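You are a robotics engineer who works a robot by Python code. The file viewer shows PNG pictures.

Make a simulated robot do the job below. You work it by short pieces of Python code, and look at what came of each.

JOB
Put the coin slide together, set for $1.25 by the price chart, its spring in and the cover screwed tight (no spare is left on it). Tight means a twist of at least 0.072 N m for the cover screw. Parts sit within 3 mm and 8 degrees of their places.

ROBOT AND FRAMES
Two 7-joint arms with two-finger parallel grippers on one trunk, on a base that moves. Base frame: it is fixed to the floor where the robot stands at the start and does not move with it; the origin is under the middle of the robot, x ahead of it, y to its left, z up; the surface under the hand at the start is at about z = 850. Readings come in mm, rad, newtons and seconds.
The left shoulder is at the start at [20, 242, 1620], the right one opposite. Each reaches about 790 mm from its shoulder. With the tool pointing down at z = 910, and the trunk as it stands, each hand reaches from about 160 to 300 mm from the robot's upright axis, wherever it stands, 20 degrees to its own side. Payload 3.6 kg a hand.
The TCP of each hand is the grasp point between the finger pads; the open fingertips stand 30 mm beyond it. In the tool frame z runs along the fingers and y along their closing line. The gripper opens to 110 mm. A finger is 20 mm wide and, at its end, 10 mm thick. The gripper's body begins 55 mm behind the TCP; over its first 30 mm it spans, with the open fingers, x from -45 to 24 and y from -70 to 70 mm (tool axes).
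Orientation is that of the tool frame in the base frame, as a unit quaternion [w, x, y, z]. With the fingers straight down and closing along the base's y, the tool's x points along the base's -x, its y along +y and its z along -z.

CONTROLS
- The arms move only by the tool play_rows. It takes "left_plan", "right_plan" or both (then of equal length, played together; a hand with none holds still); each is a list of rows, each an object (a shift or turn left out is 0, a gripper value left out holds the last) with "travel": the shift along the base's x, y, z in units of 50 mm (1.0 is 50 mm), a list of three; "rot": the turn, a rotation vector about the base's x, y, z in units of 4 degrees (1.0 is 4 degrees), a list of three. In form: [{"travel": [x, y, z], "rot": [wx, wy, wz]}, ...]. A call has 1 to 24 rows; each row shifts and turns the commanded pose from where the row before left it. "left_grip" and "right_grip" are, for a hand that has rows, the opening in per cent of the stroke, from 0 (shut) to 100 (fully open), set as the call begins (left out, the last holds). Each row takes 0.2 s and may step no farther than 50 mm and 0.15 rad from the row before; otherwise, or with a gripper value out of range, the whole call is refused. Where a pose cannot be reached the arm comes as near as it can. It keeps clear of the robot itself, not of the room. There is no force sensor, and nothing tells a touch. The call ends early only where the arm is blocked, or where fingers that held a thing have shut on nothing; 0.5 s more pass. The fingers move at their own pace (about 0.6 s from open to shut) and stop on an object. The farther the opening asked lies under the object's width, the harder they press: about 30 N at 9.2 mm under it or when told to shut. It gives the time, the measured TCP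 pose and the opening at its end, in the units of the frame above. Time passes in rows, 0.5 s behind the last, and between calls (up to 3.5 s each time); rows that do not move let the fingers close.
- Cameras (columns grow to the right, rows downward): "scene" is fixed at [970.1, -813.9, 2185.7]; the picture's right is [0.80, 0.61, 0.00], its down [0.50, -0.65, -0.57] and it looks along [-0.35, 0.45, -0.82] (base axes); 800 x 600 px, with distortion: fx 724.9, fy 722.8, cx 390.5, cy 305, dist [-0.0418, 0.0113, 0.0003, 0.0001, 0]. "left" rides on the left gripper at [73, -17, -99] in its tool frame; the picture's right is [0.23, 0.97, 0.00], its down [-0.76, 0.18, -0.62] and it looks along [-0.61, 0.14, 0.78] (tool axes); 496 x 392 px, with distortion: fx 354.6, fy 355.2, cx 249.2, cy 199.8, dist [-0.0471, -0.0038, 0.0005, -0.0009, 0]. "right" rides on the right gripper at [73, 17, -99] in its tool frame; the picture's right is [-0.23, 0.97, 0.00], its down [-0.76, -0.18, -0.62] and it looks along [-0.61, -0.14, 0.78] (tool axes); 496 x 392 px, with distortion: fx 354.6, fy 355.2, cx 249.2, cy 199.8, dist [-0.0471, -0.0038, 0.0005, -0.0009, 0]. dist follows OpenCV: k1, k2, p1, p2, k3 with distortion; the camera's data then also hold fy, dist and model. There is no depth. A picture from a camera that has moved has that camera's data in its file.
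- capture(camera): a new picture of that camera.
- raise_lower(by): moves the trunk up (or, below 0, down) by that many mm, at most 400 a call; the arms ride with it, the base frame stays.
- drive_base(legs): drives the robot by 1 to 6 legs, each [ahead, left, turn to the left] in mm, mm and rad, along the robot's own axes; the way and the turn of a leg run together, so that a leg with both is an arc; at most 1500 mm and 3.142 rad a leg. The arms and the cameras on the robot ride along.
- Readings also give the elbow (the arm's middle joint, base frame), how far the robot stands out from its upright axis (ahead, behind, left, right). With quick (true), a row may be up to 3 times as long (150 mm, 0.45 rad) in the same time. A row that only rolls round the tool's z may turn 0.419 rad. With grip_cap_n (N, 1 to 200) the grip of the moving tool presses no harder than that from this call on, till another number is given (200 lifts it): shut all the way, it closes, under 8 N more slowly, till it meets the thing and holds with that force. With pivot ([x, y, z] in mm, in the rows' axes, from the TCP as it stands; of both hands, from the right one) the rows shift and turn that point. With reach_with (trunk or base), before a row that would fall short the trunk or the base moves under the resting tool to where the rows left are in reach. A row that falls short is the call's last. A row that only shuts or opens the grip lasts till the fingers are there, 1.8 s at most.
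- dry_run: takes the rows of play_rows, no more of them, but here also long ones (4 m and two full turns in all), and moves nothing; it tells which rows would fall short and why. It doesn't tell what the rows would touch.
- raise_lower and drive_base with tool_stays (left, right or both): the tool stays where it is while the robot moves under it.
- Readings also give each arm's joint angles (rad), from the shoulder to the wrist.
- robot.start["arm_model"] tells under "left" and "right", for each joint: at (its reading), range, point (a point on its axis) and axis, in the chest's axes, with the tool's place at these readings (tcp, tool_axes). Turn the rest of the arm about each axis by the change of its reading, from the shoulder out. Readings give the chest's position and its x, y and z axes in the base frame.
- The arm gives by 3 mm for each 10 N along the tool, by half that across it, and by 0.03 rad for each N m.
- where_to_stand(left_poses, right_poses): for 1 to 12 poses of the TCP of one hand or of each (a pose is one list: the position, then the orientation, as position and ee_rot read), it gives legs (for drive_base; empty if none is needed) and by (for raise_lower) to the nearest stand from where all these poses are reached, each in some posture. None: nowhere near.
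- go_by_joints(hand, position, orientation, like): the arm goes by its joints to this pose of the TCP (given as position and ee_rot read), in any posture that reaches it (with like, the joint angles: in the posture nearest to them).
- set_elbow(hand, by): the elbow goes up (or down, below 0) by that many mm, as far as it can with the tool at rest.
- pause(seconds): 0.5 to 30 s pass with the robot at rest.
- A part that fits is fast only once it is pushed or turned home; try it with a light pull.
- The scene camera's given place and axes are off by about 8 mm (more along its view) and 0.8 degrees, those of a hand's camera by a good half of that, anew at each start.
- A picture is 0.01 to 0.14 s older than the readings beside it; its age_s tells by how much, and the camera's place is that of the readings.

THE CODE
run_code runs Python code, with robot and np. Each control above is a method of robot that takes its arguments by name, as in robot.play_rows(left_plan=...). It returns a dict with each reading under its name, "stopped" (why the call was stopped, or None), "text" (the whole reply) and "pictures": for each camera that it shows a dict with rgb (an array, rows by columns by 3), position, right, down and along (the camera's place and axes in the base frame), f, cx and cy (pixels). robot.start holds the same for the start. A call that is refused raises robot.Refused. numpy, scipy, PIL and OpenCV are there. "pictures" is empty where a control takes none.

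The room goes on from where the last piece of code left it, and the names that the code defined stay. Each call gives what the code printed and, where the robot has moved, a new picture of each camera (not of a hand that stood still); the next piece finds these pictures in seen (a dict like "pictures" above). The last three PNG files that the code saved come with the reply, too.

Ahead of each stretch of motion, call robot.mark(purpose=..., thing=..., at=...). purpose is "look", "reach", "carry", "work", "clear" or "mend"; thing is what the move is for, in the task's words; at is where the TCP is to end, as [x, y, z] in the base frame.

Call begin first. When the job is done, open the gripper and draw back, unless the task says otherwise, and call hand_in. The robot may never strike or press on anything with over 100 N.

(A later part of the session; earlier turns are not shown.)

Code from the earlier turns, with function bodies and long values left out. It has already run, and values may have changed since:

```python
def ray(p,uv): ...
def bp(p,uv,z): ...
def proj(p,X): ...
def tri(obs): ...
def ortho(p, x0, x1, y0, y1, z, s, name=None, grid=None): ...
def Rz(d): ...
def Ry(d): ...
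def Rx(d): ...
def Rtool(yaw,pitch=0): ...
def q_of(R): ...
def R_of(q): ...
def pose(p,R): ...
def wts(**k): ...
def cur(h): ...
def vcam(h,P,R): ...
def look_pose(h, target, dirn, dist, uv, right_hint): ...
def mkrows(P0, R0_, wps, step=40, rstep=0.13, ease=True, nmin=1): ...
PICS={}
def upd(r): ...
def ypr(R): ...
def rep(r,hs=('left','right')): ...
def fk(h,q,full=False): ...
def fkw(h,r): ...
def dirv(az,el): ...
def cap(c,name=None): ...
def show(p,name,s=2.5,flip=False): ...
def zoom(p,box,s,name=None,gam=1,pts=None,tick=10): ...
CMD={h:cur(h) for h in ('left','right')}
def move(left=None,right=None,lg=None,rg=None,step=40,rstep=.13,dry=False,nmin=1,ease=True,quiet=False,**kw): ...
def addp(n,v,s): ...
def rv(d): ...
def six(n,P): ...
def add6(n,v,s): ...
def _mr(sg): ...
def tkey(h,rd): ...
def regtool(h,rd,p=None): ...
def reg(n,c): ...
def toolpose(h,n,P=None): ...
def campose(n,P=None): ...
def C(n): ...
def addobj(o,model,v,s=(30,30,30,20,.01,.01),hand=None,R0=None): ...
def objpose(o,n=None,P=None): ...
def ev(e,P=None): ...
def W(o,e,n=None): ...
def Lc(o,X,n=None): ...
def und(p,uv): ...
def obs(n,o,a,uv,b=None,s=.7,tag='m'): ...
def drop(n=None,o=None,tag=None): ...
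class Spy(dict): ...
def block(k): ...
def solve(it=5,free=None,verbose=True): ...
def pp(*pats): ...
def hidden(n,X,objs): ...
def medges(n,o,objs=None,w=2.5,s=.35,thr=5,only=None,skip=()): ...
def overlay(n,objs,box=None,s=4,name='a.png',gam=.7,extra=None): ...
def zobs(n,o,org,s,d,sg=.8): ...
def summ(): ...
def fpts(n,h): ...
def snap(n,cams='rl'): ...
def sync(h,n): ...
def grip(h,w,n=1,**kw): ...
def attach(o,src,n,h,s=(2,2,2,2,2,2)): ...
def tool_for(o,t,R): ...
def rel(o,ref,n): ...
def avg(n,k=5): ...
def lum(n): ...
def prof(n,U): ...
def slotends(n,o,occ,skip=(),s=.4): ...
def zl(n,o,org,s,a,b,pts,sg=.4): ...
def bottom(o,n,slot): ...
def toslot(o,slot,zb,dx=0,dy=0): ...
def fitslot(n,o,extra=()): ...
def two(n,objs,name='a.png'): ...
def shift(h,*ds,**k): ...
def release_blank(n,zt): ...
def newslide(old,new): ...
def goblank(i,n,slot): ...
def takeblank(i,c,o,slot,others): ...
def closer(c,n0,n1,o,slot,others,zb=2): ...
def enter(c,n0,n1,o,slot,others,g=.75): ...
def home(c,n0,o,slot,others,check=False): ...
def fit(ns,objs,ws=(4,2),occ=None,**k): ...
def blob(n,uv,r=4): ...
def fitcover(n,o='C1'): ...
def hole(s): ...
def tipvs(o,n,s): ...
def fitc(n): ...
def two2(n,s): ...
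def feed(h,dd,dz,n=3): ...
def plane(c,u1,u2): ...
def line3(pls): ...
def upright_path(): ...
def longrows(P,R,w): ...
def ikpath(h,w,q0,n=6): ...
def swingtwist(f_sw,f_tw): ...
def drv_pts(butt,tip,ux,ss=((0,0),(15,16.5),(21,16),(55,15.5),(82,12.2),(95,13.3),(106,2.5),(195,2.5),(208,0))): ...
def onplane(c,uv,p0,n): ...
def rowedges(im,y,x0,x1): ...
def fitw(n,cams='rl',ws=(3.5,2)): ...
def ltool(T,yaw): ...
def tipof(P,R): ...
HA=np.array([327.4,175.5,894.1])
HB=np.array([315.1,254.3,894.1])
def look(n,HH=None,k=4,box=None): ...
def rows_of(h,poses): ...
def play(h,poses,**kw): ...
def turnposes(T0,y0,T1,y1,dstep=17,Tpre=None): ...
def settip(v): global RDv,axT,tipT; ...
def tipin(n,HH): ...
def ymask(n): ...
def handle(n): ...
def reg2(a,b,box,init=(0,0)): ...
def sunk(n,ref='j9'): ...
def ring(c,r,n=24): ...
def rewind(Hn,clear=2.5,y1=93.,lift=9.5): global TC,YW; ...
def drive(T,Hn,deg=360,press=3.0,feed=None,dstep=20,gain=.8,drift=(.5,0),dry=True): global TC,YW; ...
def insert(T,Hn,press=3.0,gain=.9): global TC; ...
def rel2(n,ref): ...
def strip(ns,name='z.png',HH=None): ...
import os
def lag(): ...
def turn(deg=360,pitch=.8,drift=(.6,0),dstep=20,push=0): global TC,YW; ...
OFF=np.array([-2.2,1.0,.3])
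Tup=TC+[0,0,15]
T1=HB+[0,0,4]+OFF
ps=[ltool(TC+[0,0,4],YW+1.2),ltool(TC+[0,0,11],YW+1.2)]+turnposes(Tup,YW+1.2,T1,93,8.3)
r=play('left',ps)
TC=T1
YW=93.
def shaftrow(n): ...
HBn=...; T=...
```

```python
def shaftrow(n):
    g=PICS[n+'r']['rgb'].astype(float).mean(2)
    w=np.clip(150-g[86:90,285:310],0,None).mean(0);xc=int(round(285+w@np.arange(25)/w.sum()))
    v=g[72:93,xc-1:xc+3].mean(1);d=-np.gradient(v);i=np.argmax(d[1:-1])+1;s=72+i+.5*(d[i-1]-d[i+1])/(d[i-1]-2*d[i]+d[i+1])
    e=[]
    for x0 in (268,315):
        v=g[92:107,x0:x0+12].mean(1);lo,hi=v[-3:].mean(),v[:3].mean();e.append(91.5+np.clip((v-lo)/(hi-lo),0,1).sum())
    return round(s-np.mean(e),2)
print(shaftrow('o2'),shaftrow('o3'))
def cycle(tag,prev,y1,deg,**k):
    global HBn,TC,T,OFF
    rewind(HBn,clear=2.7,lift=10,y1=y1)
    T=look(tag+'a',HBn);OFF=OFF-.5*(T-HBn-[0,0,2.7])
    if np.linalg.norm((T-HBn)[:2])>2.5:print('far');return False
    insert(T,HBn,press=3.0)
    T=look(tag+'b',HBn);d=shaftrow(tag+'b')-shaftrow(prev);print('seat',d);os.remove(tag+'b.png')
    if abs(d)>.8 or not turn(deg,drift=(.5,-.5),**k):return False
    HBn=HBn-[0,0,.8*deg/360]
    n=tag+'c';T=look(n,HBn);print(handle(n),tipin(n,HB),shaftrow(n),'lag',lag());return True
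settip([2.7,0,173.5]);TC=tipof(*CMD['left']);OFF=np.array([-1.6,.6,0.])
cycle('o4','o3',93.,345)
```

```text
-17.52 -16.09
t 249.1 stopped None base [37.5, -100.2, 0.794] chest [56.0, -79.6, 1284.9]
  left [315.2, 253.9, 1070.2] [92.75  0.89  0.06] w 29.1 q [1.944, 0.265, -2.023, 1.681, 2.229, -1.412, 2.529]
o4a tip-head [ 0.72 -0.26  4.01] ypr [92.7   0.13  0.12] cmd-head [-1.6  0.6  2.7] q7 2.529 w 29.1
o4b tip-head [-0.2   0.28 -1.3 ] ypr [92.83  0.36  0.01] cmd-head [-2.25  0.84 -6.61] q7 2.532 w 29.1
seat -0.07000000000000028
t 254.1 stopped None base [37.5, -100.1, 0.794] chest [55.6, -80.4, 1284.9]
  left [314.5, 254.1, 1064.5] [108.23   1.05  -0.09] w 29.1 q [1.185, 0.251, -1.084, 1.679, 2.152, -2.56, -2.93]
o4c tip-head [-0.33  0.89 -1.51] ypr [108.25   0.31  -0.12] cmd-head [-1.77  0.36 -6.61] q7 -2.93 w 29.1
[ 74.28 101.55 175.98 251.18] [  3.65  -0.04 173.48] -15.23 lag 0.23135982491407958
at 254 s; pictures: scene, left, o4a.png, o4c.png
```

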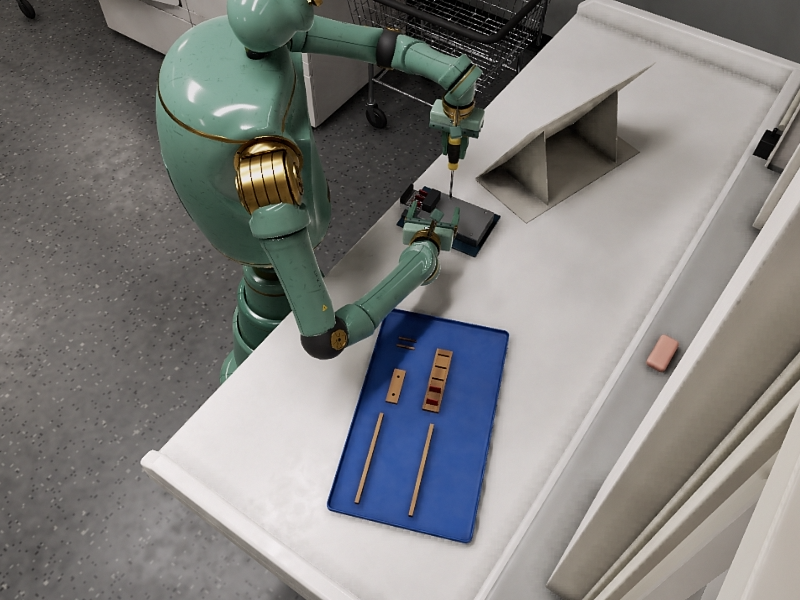

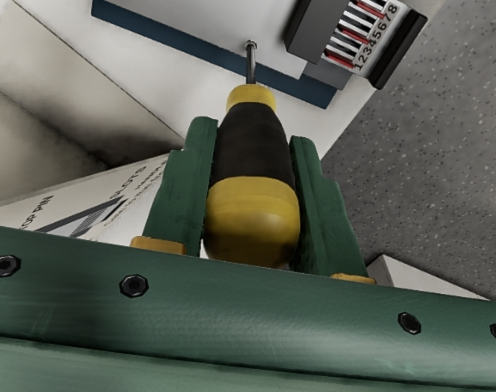

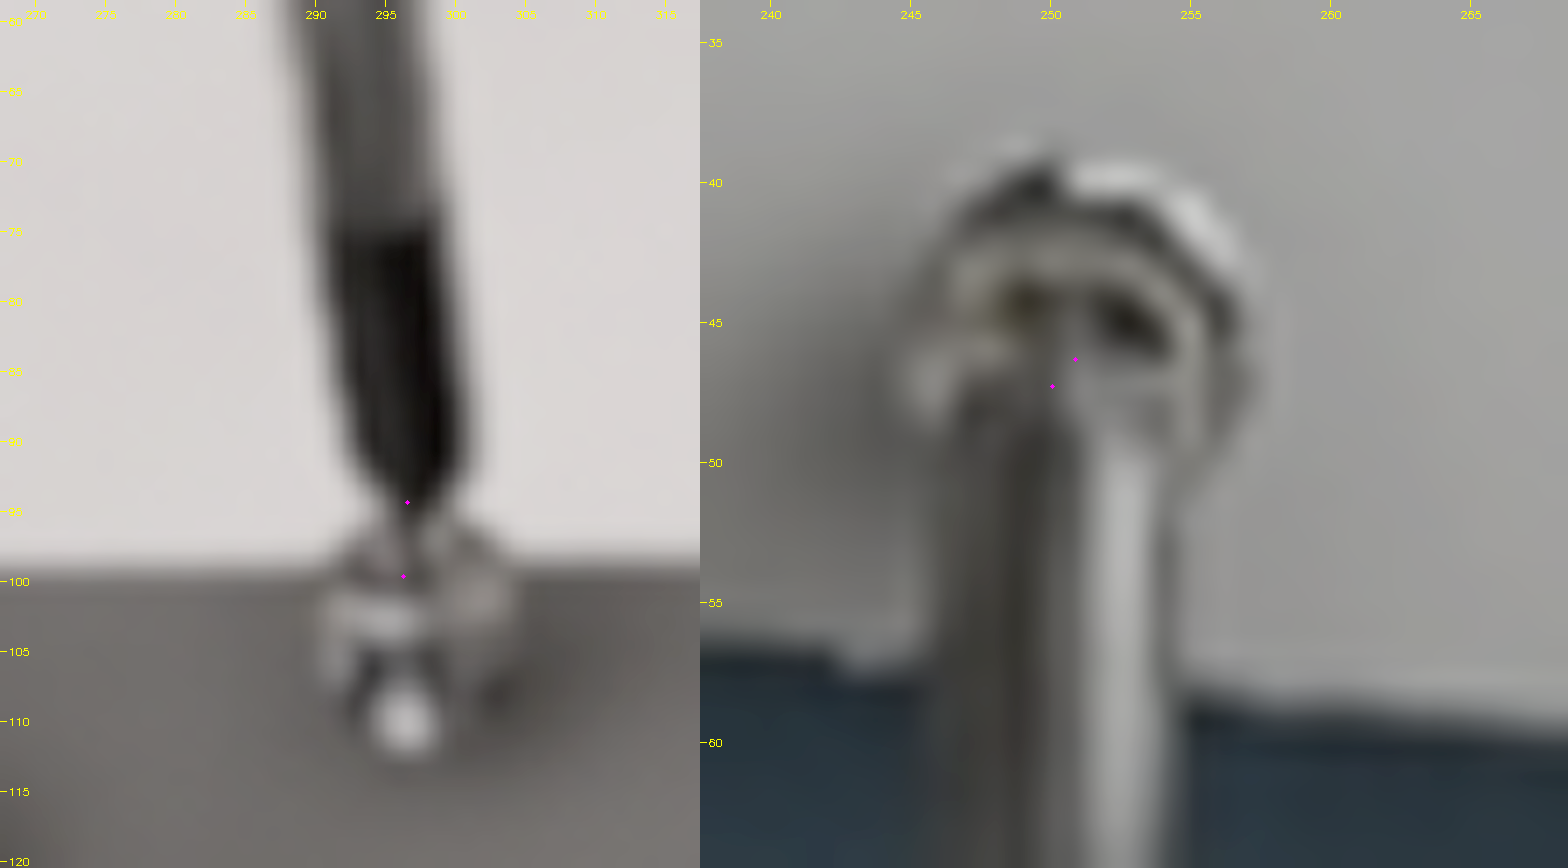

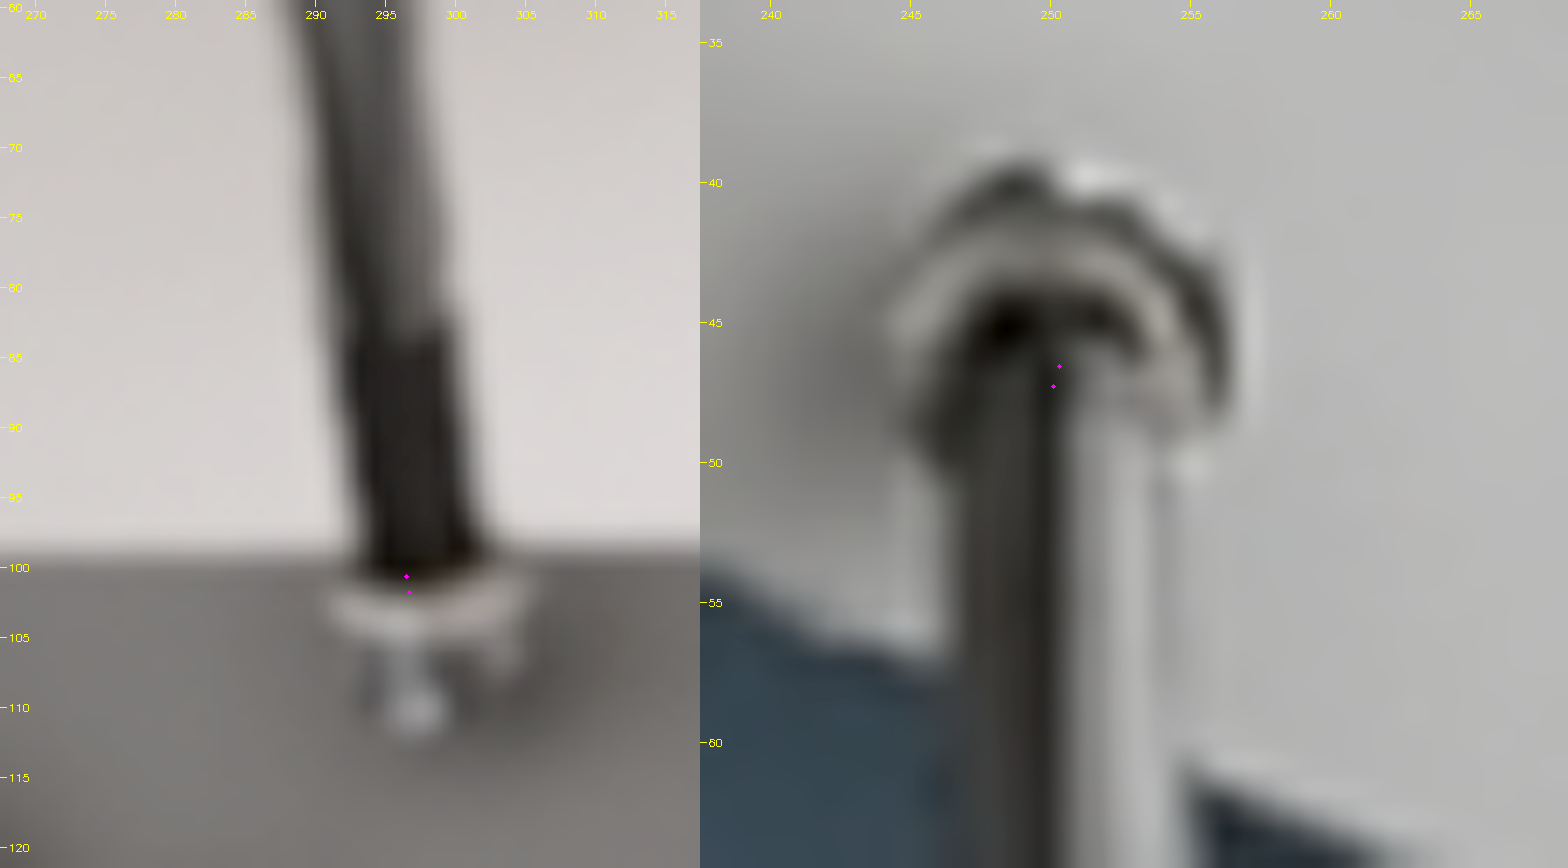

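```python
settip([3.1,.1,173.5]);TC=tipof(*CMD['left'])
if cycle('o5','o4c',108.,360):
    os.remove('o5a.png')
    if shaftrow('o5c')-shaftrow('o4c')>.6 and abs(lag())<.5 and abs(handle('o5c')[1]-101.55)<.5: cycle('o6','o5c',108.,360)
```

```text
t 258.3 stopped None base [37.5, -100.2, 0.794] chest [57.1, -79.8, 1286.3]
  left [315.0, 254.4, 1069.1] [107.82   0.85   0.19] w 29.1 q [2.026, 0.216, -2.143, 1.679, 2.288, -1.286, 2.709]
o5a tip-head [-0.72 -0.66  3.74] ypr [107.73  -0.     0.23] cmd-head [-1.96  0.73  2.05] q7 2.709 w 29.1
o5b tip-head [-0.62  0.72 -2.41] ypr [107.92   0.27   0.24] cmd-head [-1.31  1.32 -6.99] q7 2.714 w 29.1
seat -0.09999999999999964
t 263.6 stopped None base [37.4, -100.2, 0.794] chest [55.8, -79.7, 1285.7]
  left [314.1, 254.2, 1063.4] [107.65   1.13   0.4 ] w 29.1 q [1.239, 0.265, -1.148, 1.665, 2.136, -2.466, -2.99]
o5c tip-head [-0.26  0.56 -1.29] ypr [107.75   0.4    0.34] cmd-head [-0.81  0.82 -6.99] q7 -2.99 w 29.1
[ 76.99 101.36 175.91 251.33] [  3.71   0.03 173.49] -13.83 lag -0.3385886496605508
t 267.8 stopped None base [37.5, -100.2, 0.794] chest [56.7, -79.5, 1285.9]
  left [314.8, 254.3, 1068.2] [107.82   1.01   0.17] w 29.1 q [2.065, 0.192, -2.19, 1.679, 2.314, -1.239, 2.677]
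o6a tip-head [-0.84  0.25  4.22] ypr [107.85   0.22   0.21] cmd-head [-1.6   1.06  1.53] q7 2.677 w 29.1
o6b tip-head [-0.3   0.65 -1.42] ypr [107.79   0.56   0.31] cmd-head [-0.85  0.83 -7.99] q7 2.677 w 29.1
seat 0.11999999999999922
t 272.9 stopped None base [37.5, -100.1, 0.794] chest [57.7, -79.7, 1285.5]
  left [316.7, 253.9, 1062.6] [107.81   1.15   0.56] w 29.1 q [1.241, 0.269, -1.161, 1.663, 2.126, -2.445, -3.004]
o6c tip-head [-0.18  0.38 -1.23] ypr [107.81   0.38   0.55] cmd-head [-0.35  0.33 -7.99] q7 -3.004 w 29.1
[ 77.92 101.3  175.52 251.25] [  3.51   0.04 173.49] -12.68 lag -0.17758034840574055
at 273 s; pictures: scene, o5c.png, o6a.png, o6c.png
```

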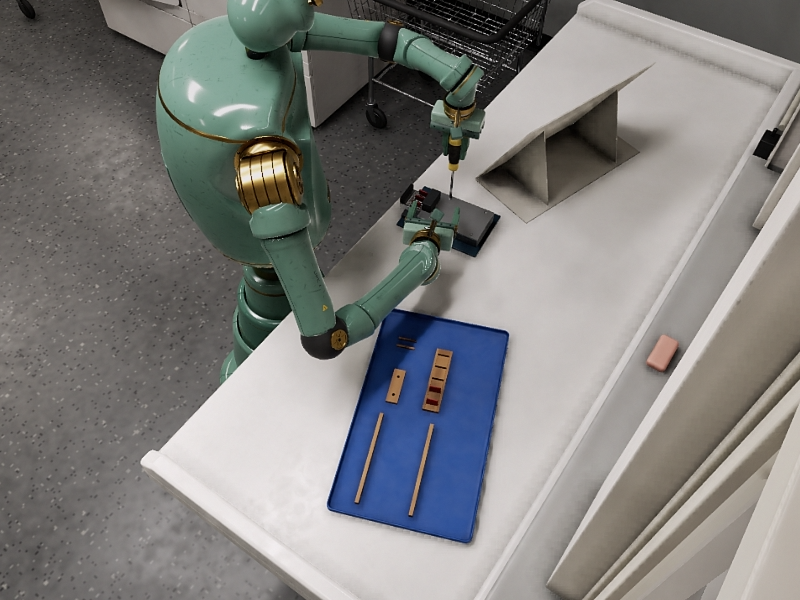

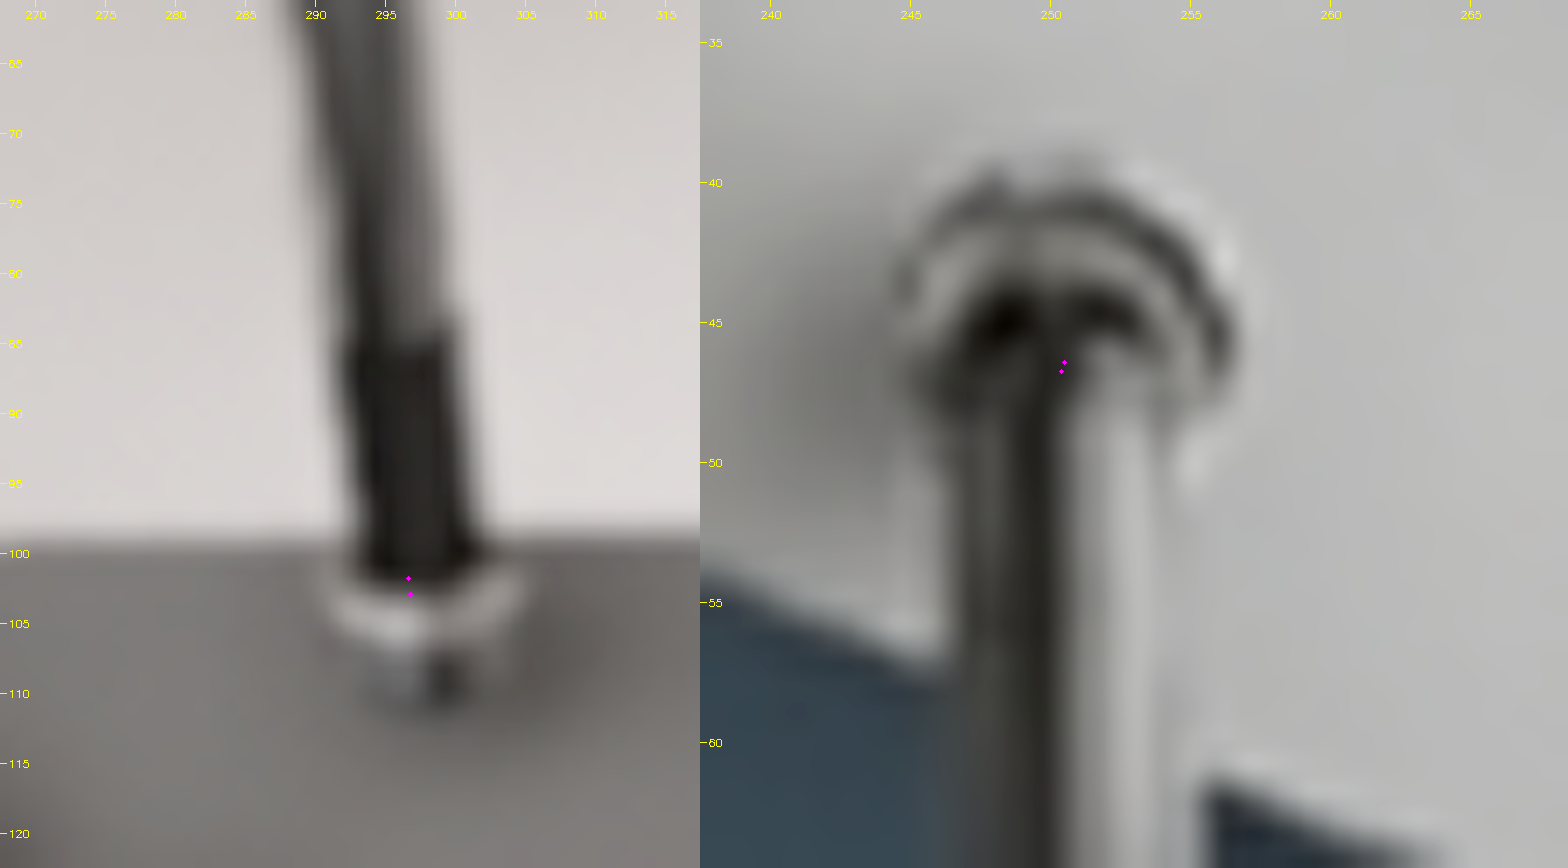

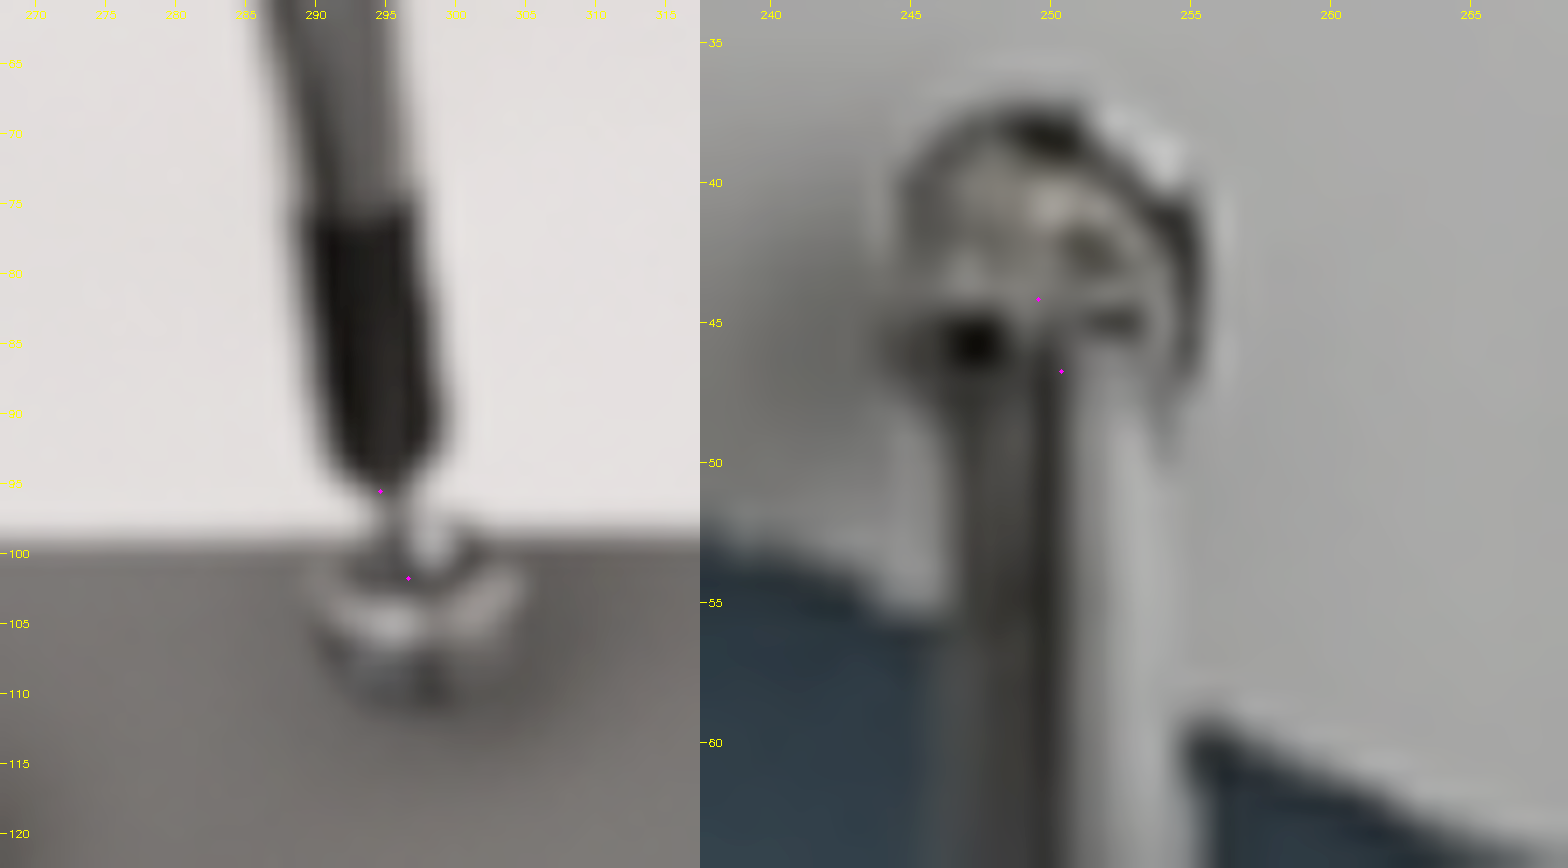

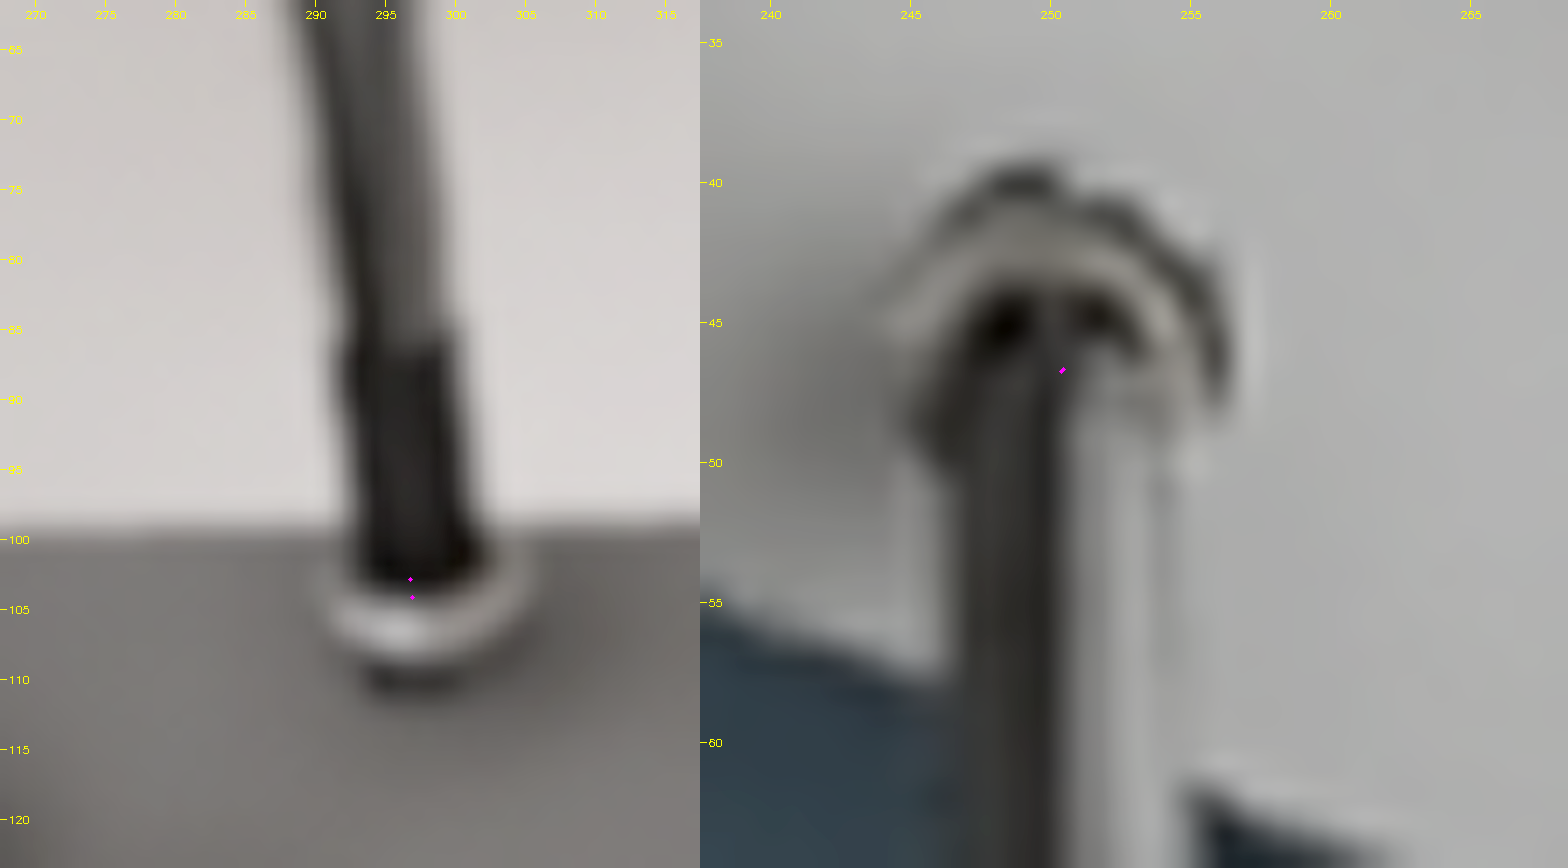

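```python
settip([3.2,.1,174.0]);TC=tipof(*CMD['left']);OFF=np.array([-1.2,.9,-.7])
if cycle('o7','o6c',108.,250):
    done=['o7c'];os.remove('o7a.png');os.remove('o7c.png')
    for n in ('o8','o9'):
        if abs(lag())>.55:break
        turn(55,drift=(.5,-.5),dstep=14);HBn=HBn-[0,0,.12]
        T=look(n,HBn);print(handle(n),shaftrow(n),'lag',lag());done.append(n);os.remove(n+'.png')
    strip(['o6c']+done,HH=HBn)
```

```text
t 277.2 stopped None base [37.5, -100.2, 0.794] chest [57.3, -79.7, 1285.4]
  left [315.2, 255.8, 1069.7] [108.07   0.85   0.19] w 29.1 q [2.091, 0.169, -2.227, 1.672, 2.347, -1.201, 2.644]
o7a tip-head [ 0.   -0.39  5.44] ypr [107.98  -0.01   0.3 ] cmd-head [-1.2  0.9  2. ] q7 2.644 w 29.1
o7b tip-head [-0.38  0.49 -2.5 ] ypr [107.75   0.16   0.25] cmd-head [-1.2   1.25 -8.74] q7 2.642 w 29.1
seat 0.15000000000000036
t 281.1 stopped None base [37.4, -100.1, 0.794] chest [56.1, -80.4, 1284.1]
  left [315.2, 254.0, 1061.4] [-141.72    1.01   -0.23] w 29.1 q [1.508, 0.34, -1.499, 1.656, 2.11, -1.977, -1.311]
o7c tip-head [-0.24  0.14 -2.34] ypr [-141.66    0.18   -0.14] cmd-head [-0.85  0.9  -8.74] q7 -1.311 w 29.1
[ 34.45 101.08 175.27 250.14] [  3.3    0.36 174.  ] -11.87 lag 0.2812292165997121
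t 282.4 stopped None base [37.5, -100.2, 0.794] chest [56.5, -80.4, 1284.1]
  left [315.4, 253.9, 1061.3] [162.87   1.28  -0.04] w 29.1 q [1.401, 0.319, -1.367, 1.658, 2.105, -2.157, -2.185]
o8 tip-head [-0.94  0.05 -2.9 ] ypr [162.94   0.37   0.02] cmd-head [-0.78  0.83 -8.74] q7 -2.185 w 29.1
[ 78.33 101.08 175.25 250.71] -11.45 lag -0.13514288114083683
t 283.9 stopped None base [37.4, -100.1, 0.794] chest [55.8, -80.3, 1285.4]
  left [315.3, 254.4, 1061.2] [107.82   1.2    0.3 ] w 29.1 q [1.246, 0.276, -1.168, 1.67, 2.117, -2.428, -3.012]
o9 tip-head [-0.48  0.63 -2.02] ypr [107.77   0.3    0.25] cmd-head [-0.7   0.75 -8.74] q7 -3.012 w 29.1
[ 80.52 100.91 175.35 251.35] -11.31 lag -0.17904624534696723
at 284 s; pictures: scene, z.png
```

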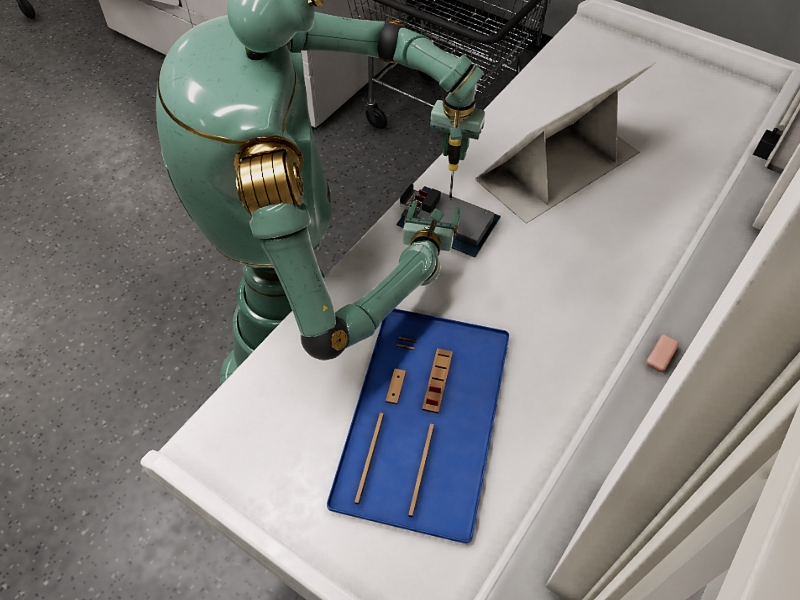

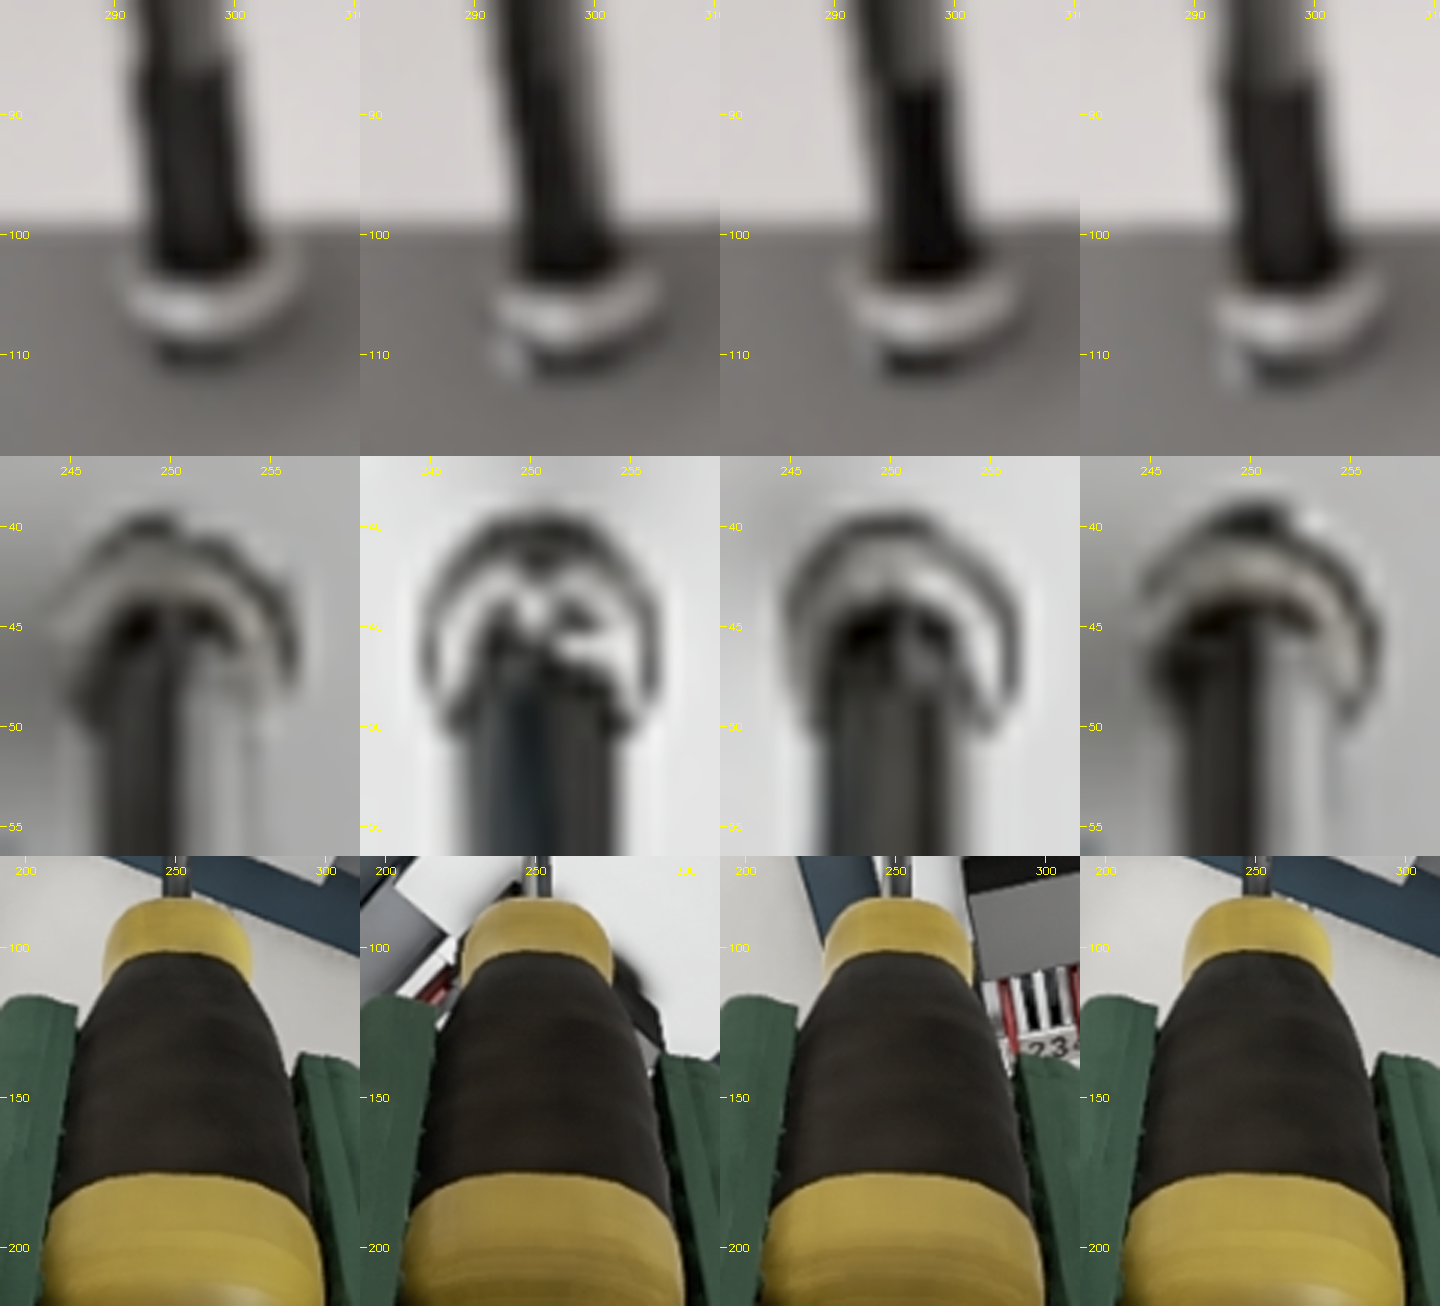

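```python
settip([3.4,.1,174.0]);TC=tipof(*CMD['left']);OFF=np.array([-1.1,.9,-1.6])
if cycle('p1','o9',108.,55,dstep=13):
    done=['p1c'];os.remove('p1a.png');os.remove('p1c.png')
    for n in ('p2','p3','p4'):
        if lag()>.55:break
        turn(24,drift=(.5,-.5),dstep=9);HBn=HBn-[0,0,.05]
        T=look(n,HBn);print(handle(n),shaftrow(n),'lag',lag());done.append(n);os.remove(n+'.png')
    strip(['o9']+done,HH=HBn)
```

```text
t 288.0 stopped None base [37.5, -100.2, 0.794] chest [55.9, -79.7, 1284.3]
  left [315.0, 254.2, 1068.5] [107.98   0.93  -0.31] w 29.1 q [2.086, 0.178, -2.22, 1.682, 2.325, -1.199, 2.656]
p1a tip-head [0.58 0.57 4.72] ypr [107.89   0.12  -0.2 ] cmd-head [-1.1  0.9  1.1] q7 2.656 w 29.1
p1b tip-head [-0.5   0.59 -2.58] ypr [107.65   0.35  -0.01] cmd-head [-1.63  0.39 -8.92] q7 2.658 w 29.1
seat -0.03999999999999915
t 290.6 stopped None base [37.5, -100.1, 0.794] chest [55.5, -79.8, 1284.3]
  left [314.7, 254.2, 1061.0] [53.59  1.13  0.2 ] w 29.1 q [1.936, 0.262, -2.044, 1.688, 2.194, -1.372, 1.838]
p1c tip-head [-0.02  0.41 -2.02] ypr [53.49  0.15  0.26] cmd-head [-1.55  0.31 -8.92] q7 1.838 w 29.1
[ 81.61 100.85 175.25 250.74] [  3.72  -0.17 173.99] -11.08 lag 0.5929278178547008
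at 291 s; pictures: scene, left, z.png
```

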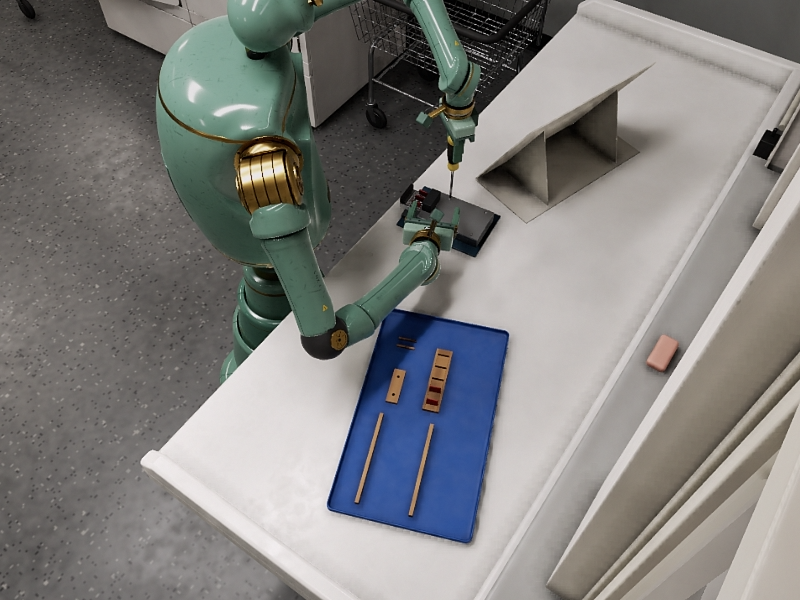

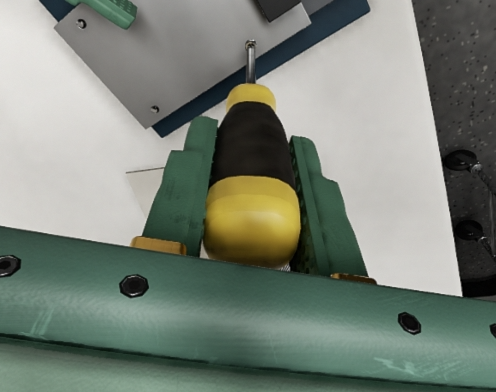

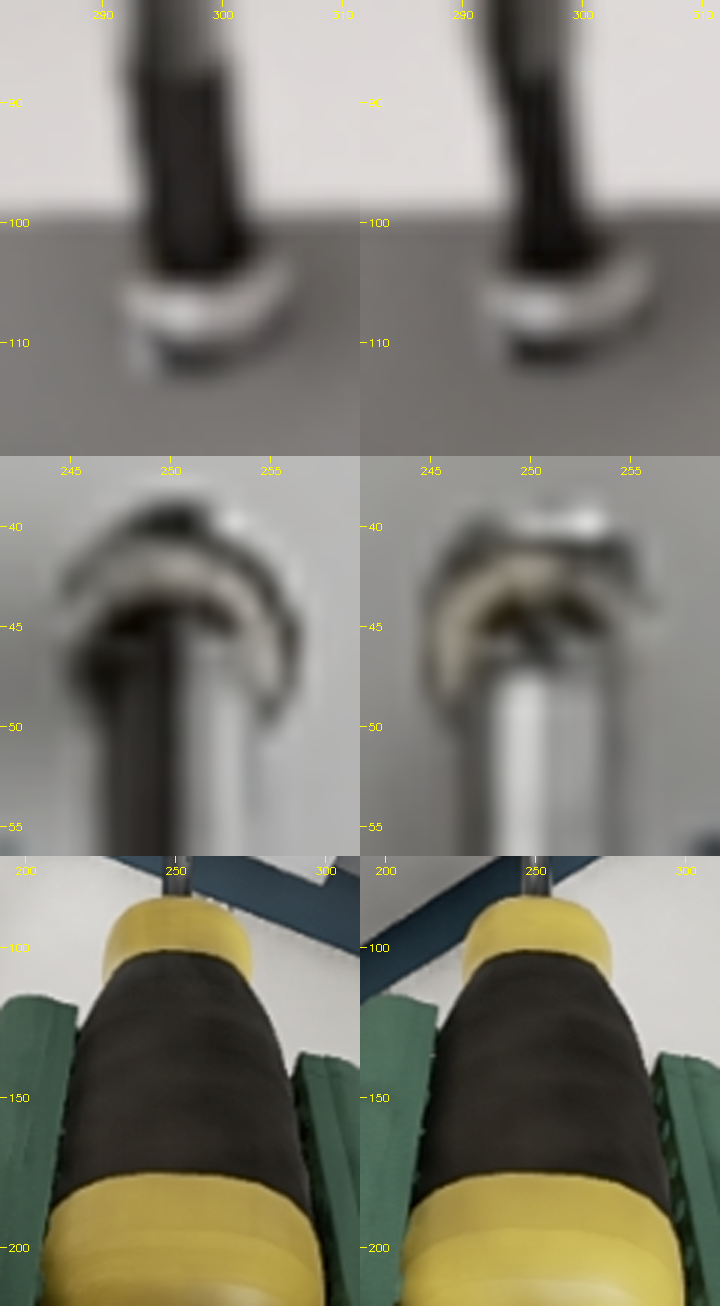

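```python
turn(18,drift=(.5,-.5),dstep=6.5)
n='p2';T=look(n,HBn);print(handle(n),shaftrow(n),'lag',lag());os.remove(n+'.png')
strip(['o9','p1c','p2'],HH=HBn)
```

```text
t 291.8 stopped None base [37.5, -100.2, 0.794] chest [55.5, -79.9, 1284.3]
  left [314.6, 254.0, 1061.0] [35.64  1.05  0.26] w 29.1 q [1.892, 0.286, -1.986, 1.691, 2.168, -1.426, 1.557]
p2 tip-head [-0.01  0.31 -1.82] ypr [35.53  0.15  0.24] cmd-head [-1.52  0.29 -8.96] q7 1.557 w 29.1
[ 73.14 100.86 175.23 250.08] -11.0 lag 0.6402561193494876
at 292 s; pictures: scene, left, z.png
```

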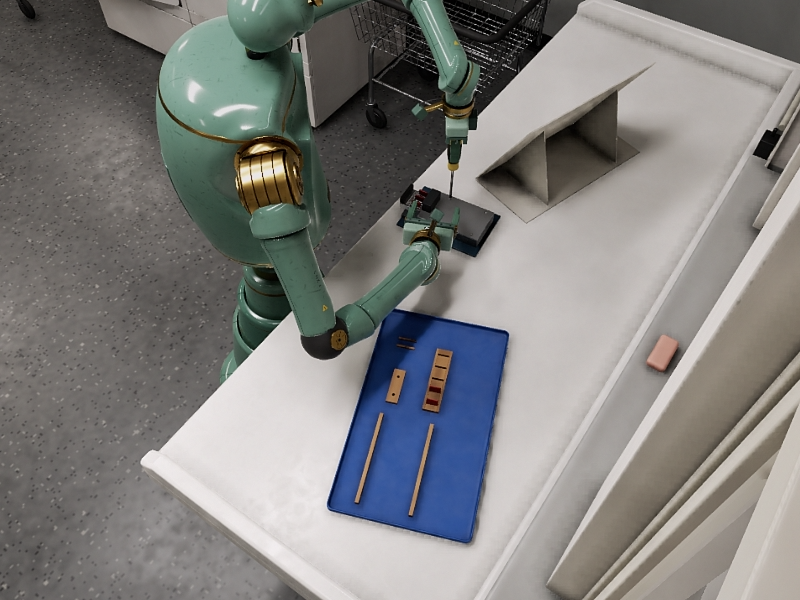

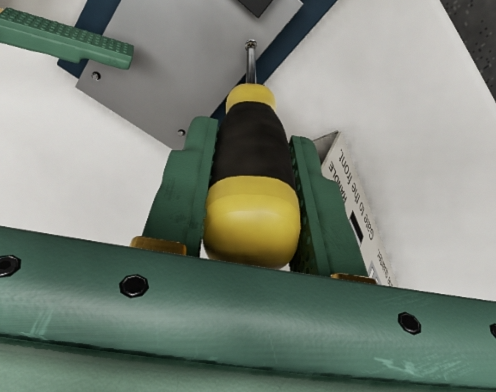

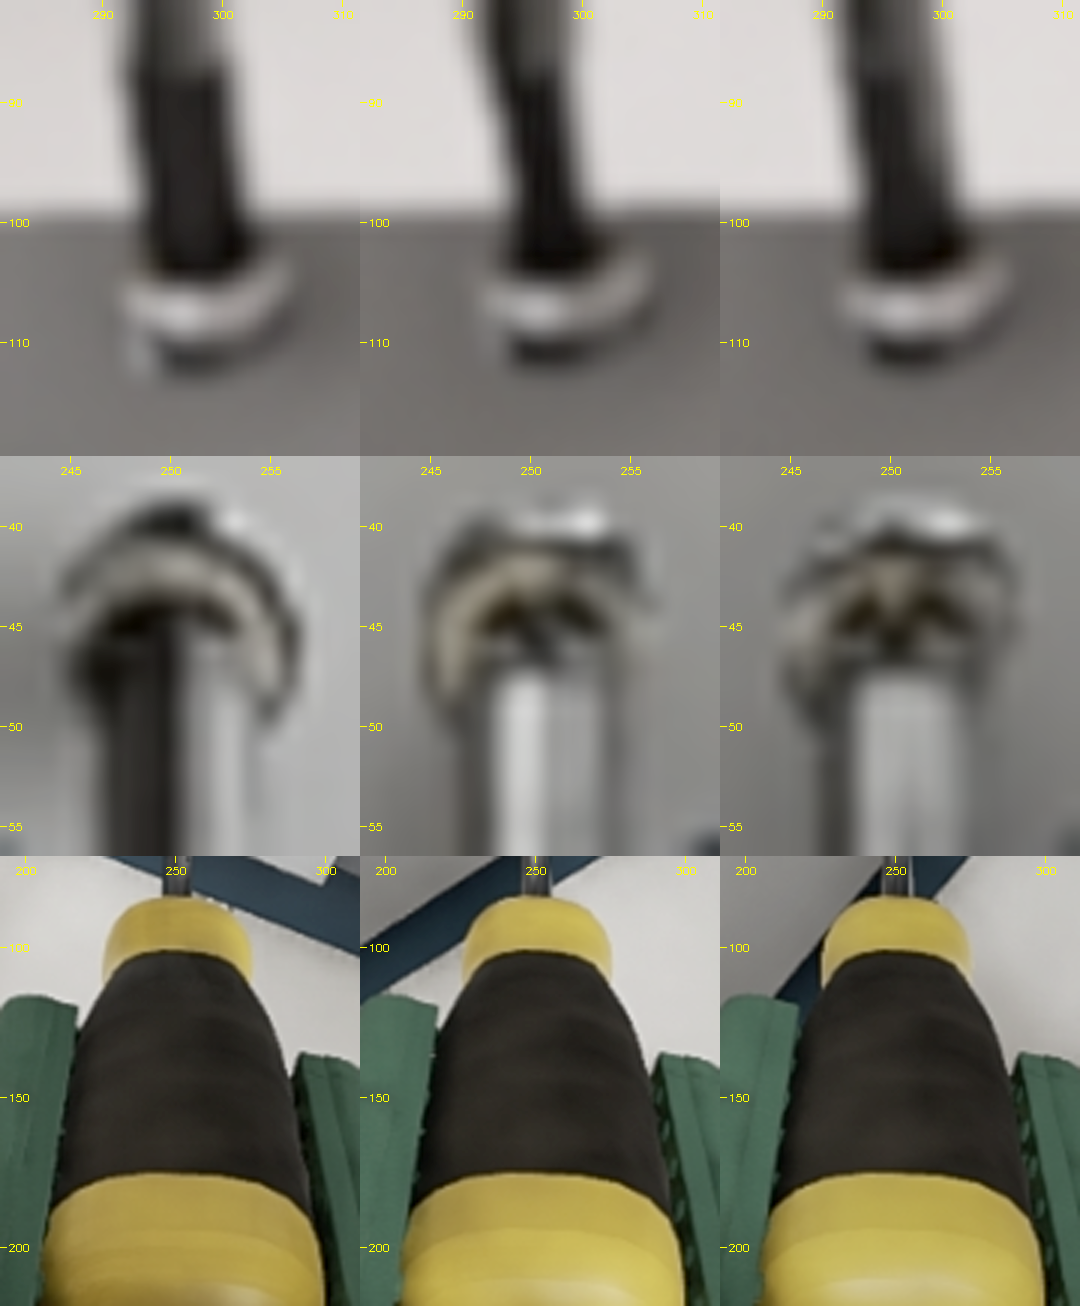

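```python
def hrot(n):
    g=PICS[n+'l']['rgb'].astype(float)[...,0];ys=[]
    for x in (220,285):
        v=g[168:200,x-2:x+3].mean(1);d=np.gradient(v);i=np.argmax(d[1:-1])+1;ys.append(168+i+.5*(d[i-1]-d[i+1])/(d[i-1]-2*d[i]+d[i+1]))
    return round(np.degrees(np.arctan2(ys[1]-ys[0],65)),1)
print([(n,hrot(n)) for n in ('j7','m6','n4','n5','o1','o3','o9','p1c','p2')])
done=['p2']
for n in ('p3','p4','p5'):
    turn(17,drift=(.5,-.5),dstep=6.5)
    T=look(n,HBn);print(handle(n),hrot(n),shaftrow(n),'lag',lag());done.append(n);os.remove(n+'.png')
    if lag()>1.0 or hrot(n)<hrot('p2')-1.5:break
strip(done,HH=HBn)
```

```text
[('j7', np.float64(4.1)), ('m6', np.float64(2.7)), ('n4', np.float64(2.6)), ('n5', np.float64(2.4)), ('o1', np.float64(2.4)), ('o3', np.float64(2.4)), ('o9', np.float64(2.2)), ('p1c', np.float64(2.3)), ('p2', np.float64(2.3))]
t 292.9 stopped None base [37.5, -100.1, 0.794] chest [55.7, -80.0, 1284.3]
  left [314.6, 253.5, 1061.0] [18.88  0.98  0.3 ] w 29.1 q [1.852, 0.304, -1.936, 1.695, 2.145, -1.475, 1.295]
p3 tip-head [ 0.03  0.2  -1.96] ypr [18.88  0.16  0.3 ] cmd-head [-1.5   0.26 -8.99] q7 1.295 w 29.1
[ 78.63 100.85 175.24 250.69] 2.3 -11.53 lag 0.8899169968176182
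t 294.0 stopped None base [37.5, -100.2, 0.794] chest [55.6, -79.9, 1284.3]
  left [314.8, 253.7, 1061.0] [2.4  1.04 0.21] w 29.2 q [1.812, 0.321, -1.883, 1.693, 2.133, -1.524, 1.023]
p4 tip-head [ 0.48 -0.02 -2.56] ypr [2.4  0.14 0.22] cmd-head [-1.48  0.24 -9.03] q7 1.023 w 29.2
[ 80.85 100.75 175.58 250.43] 2.5 -11.53 lag 1.4080880582367286
at 294 s; pictures: scene, left, z.png
```

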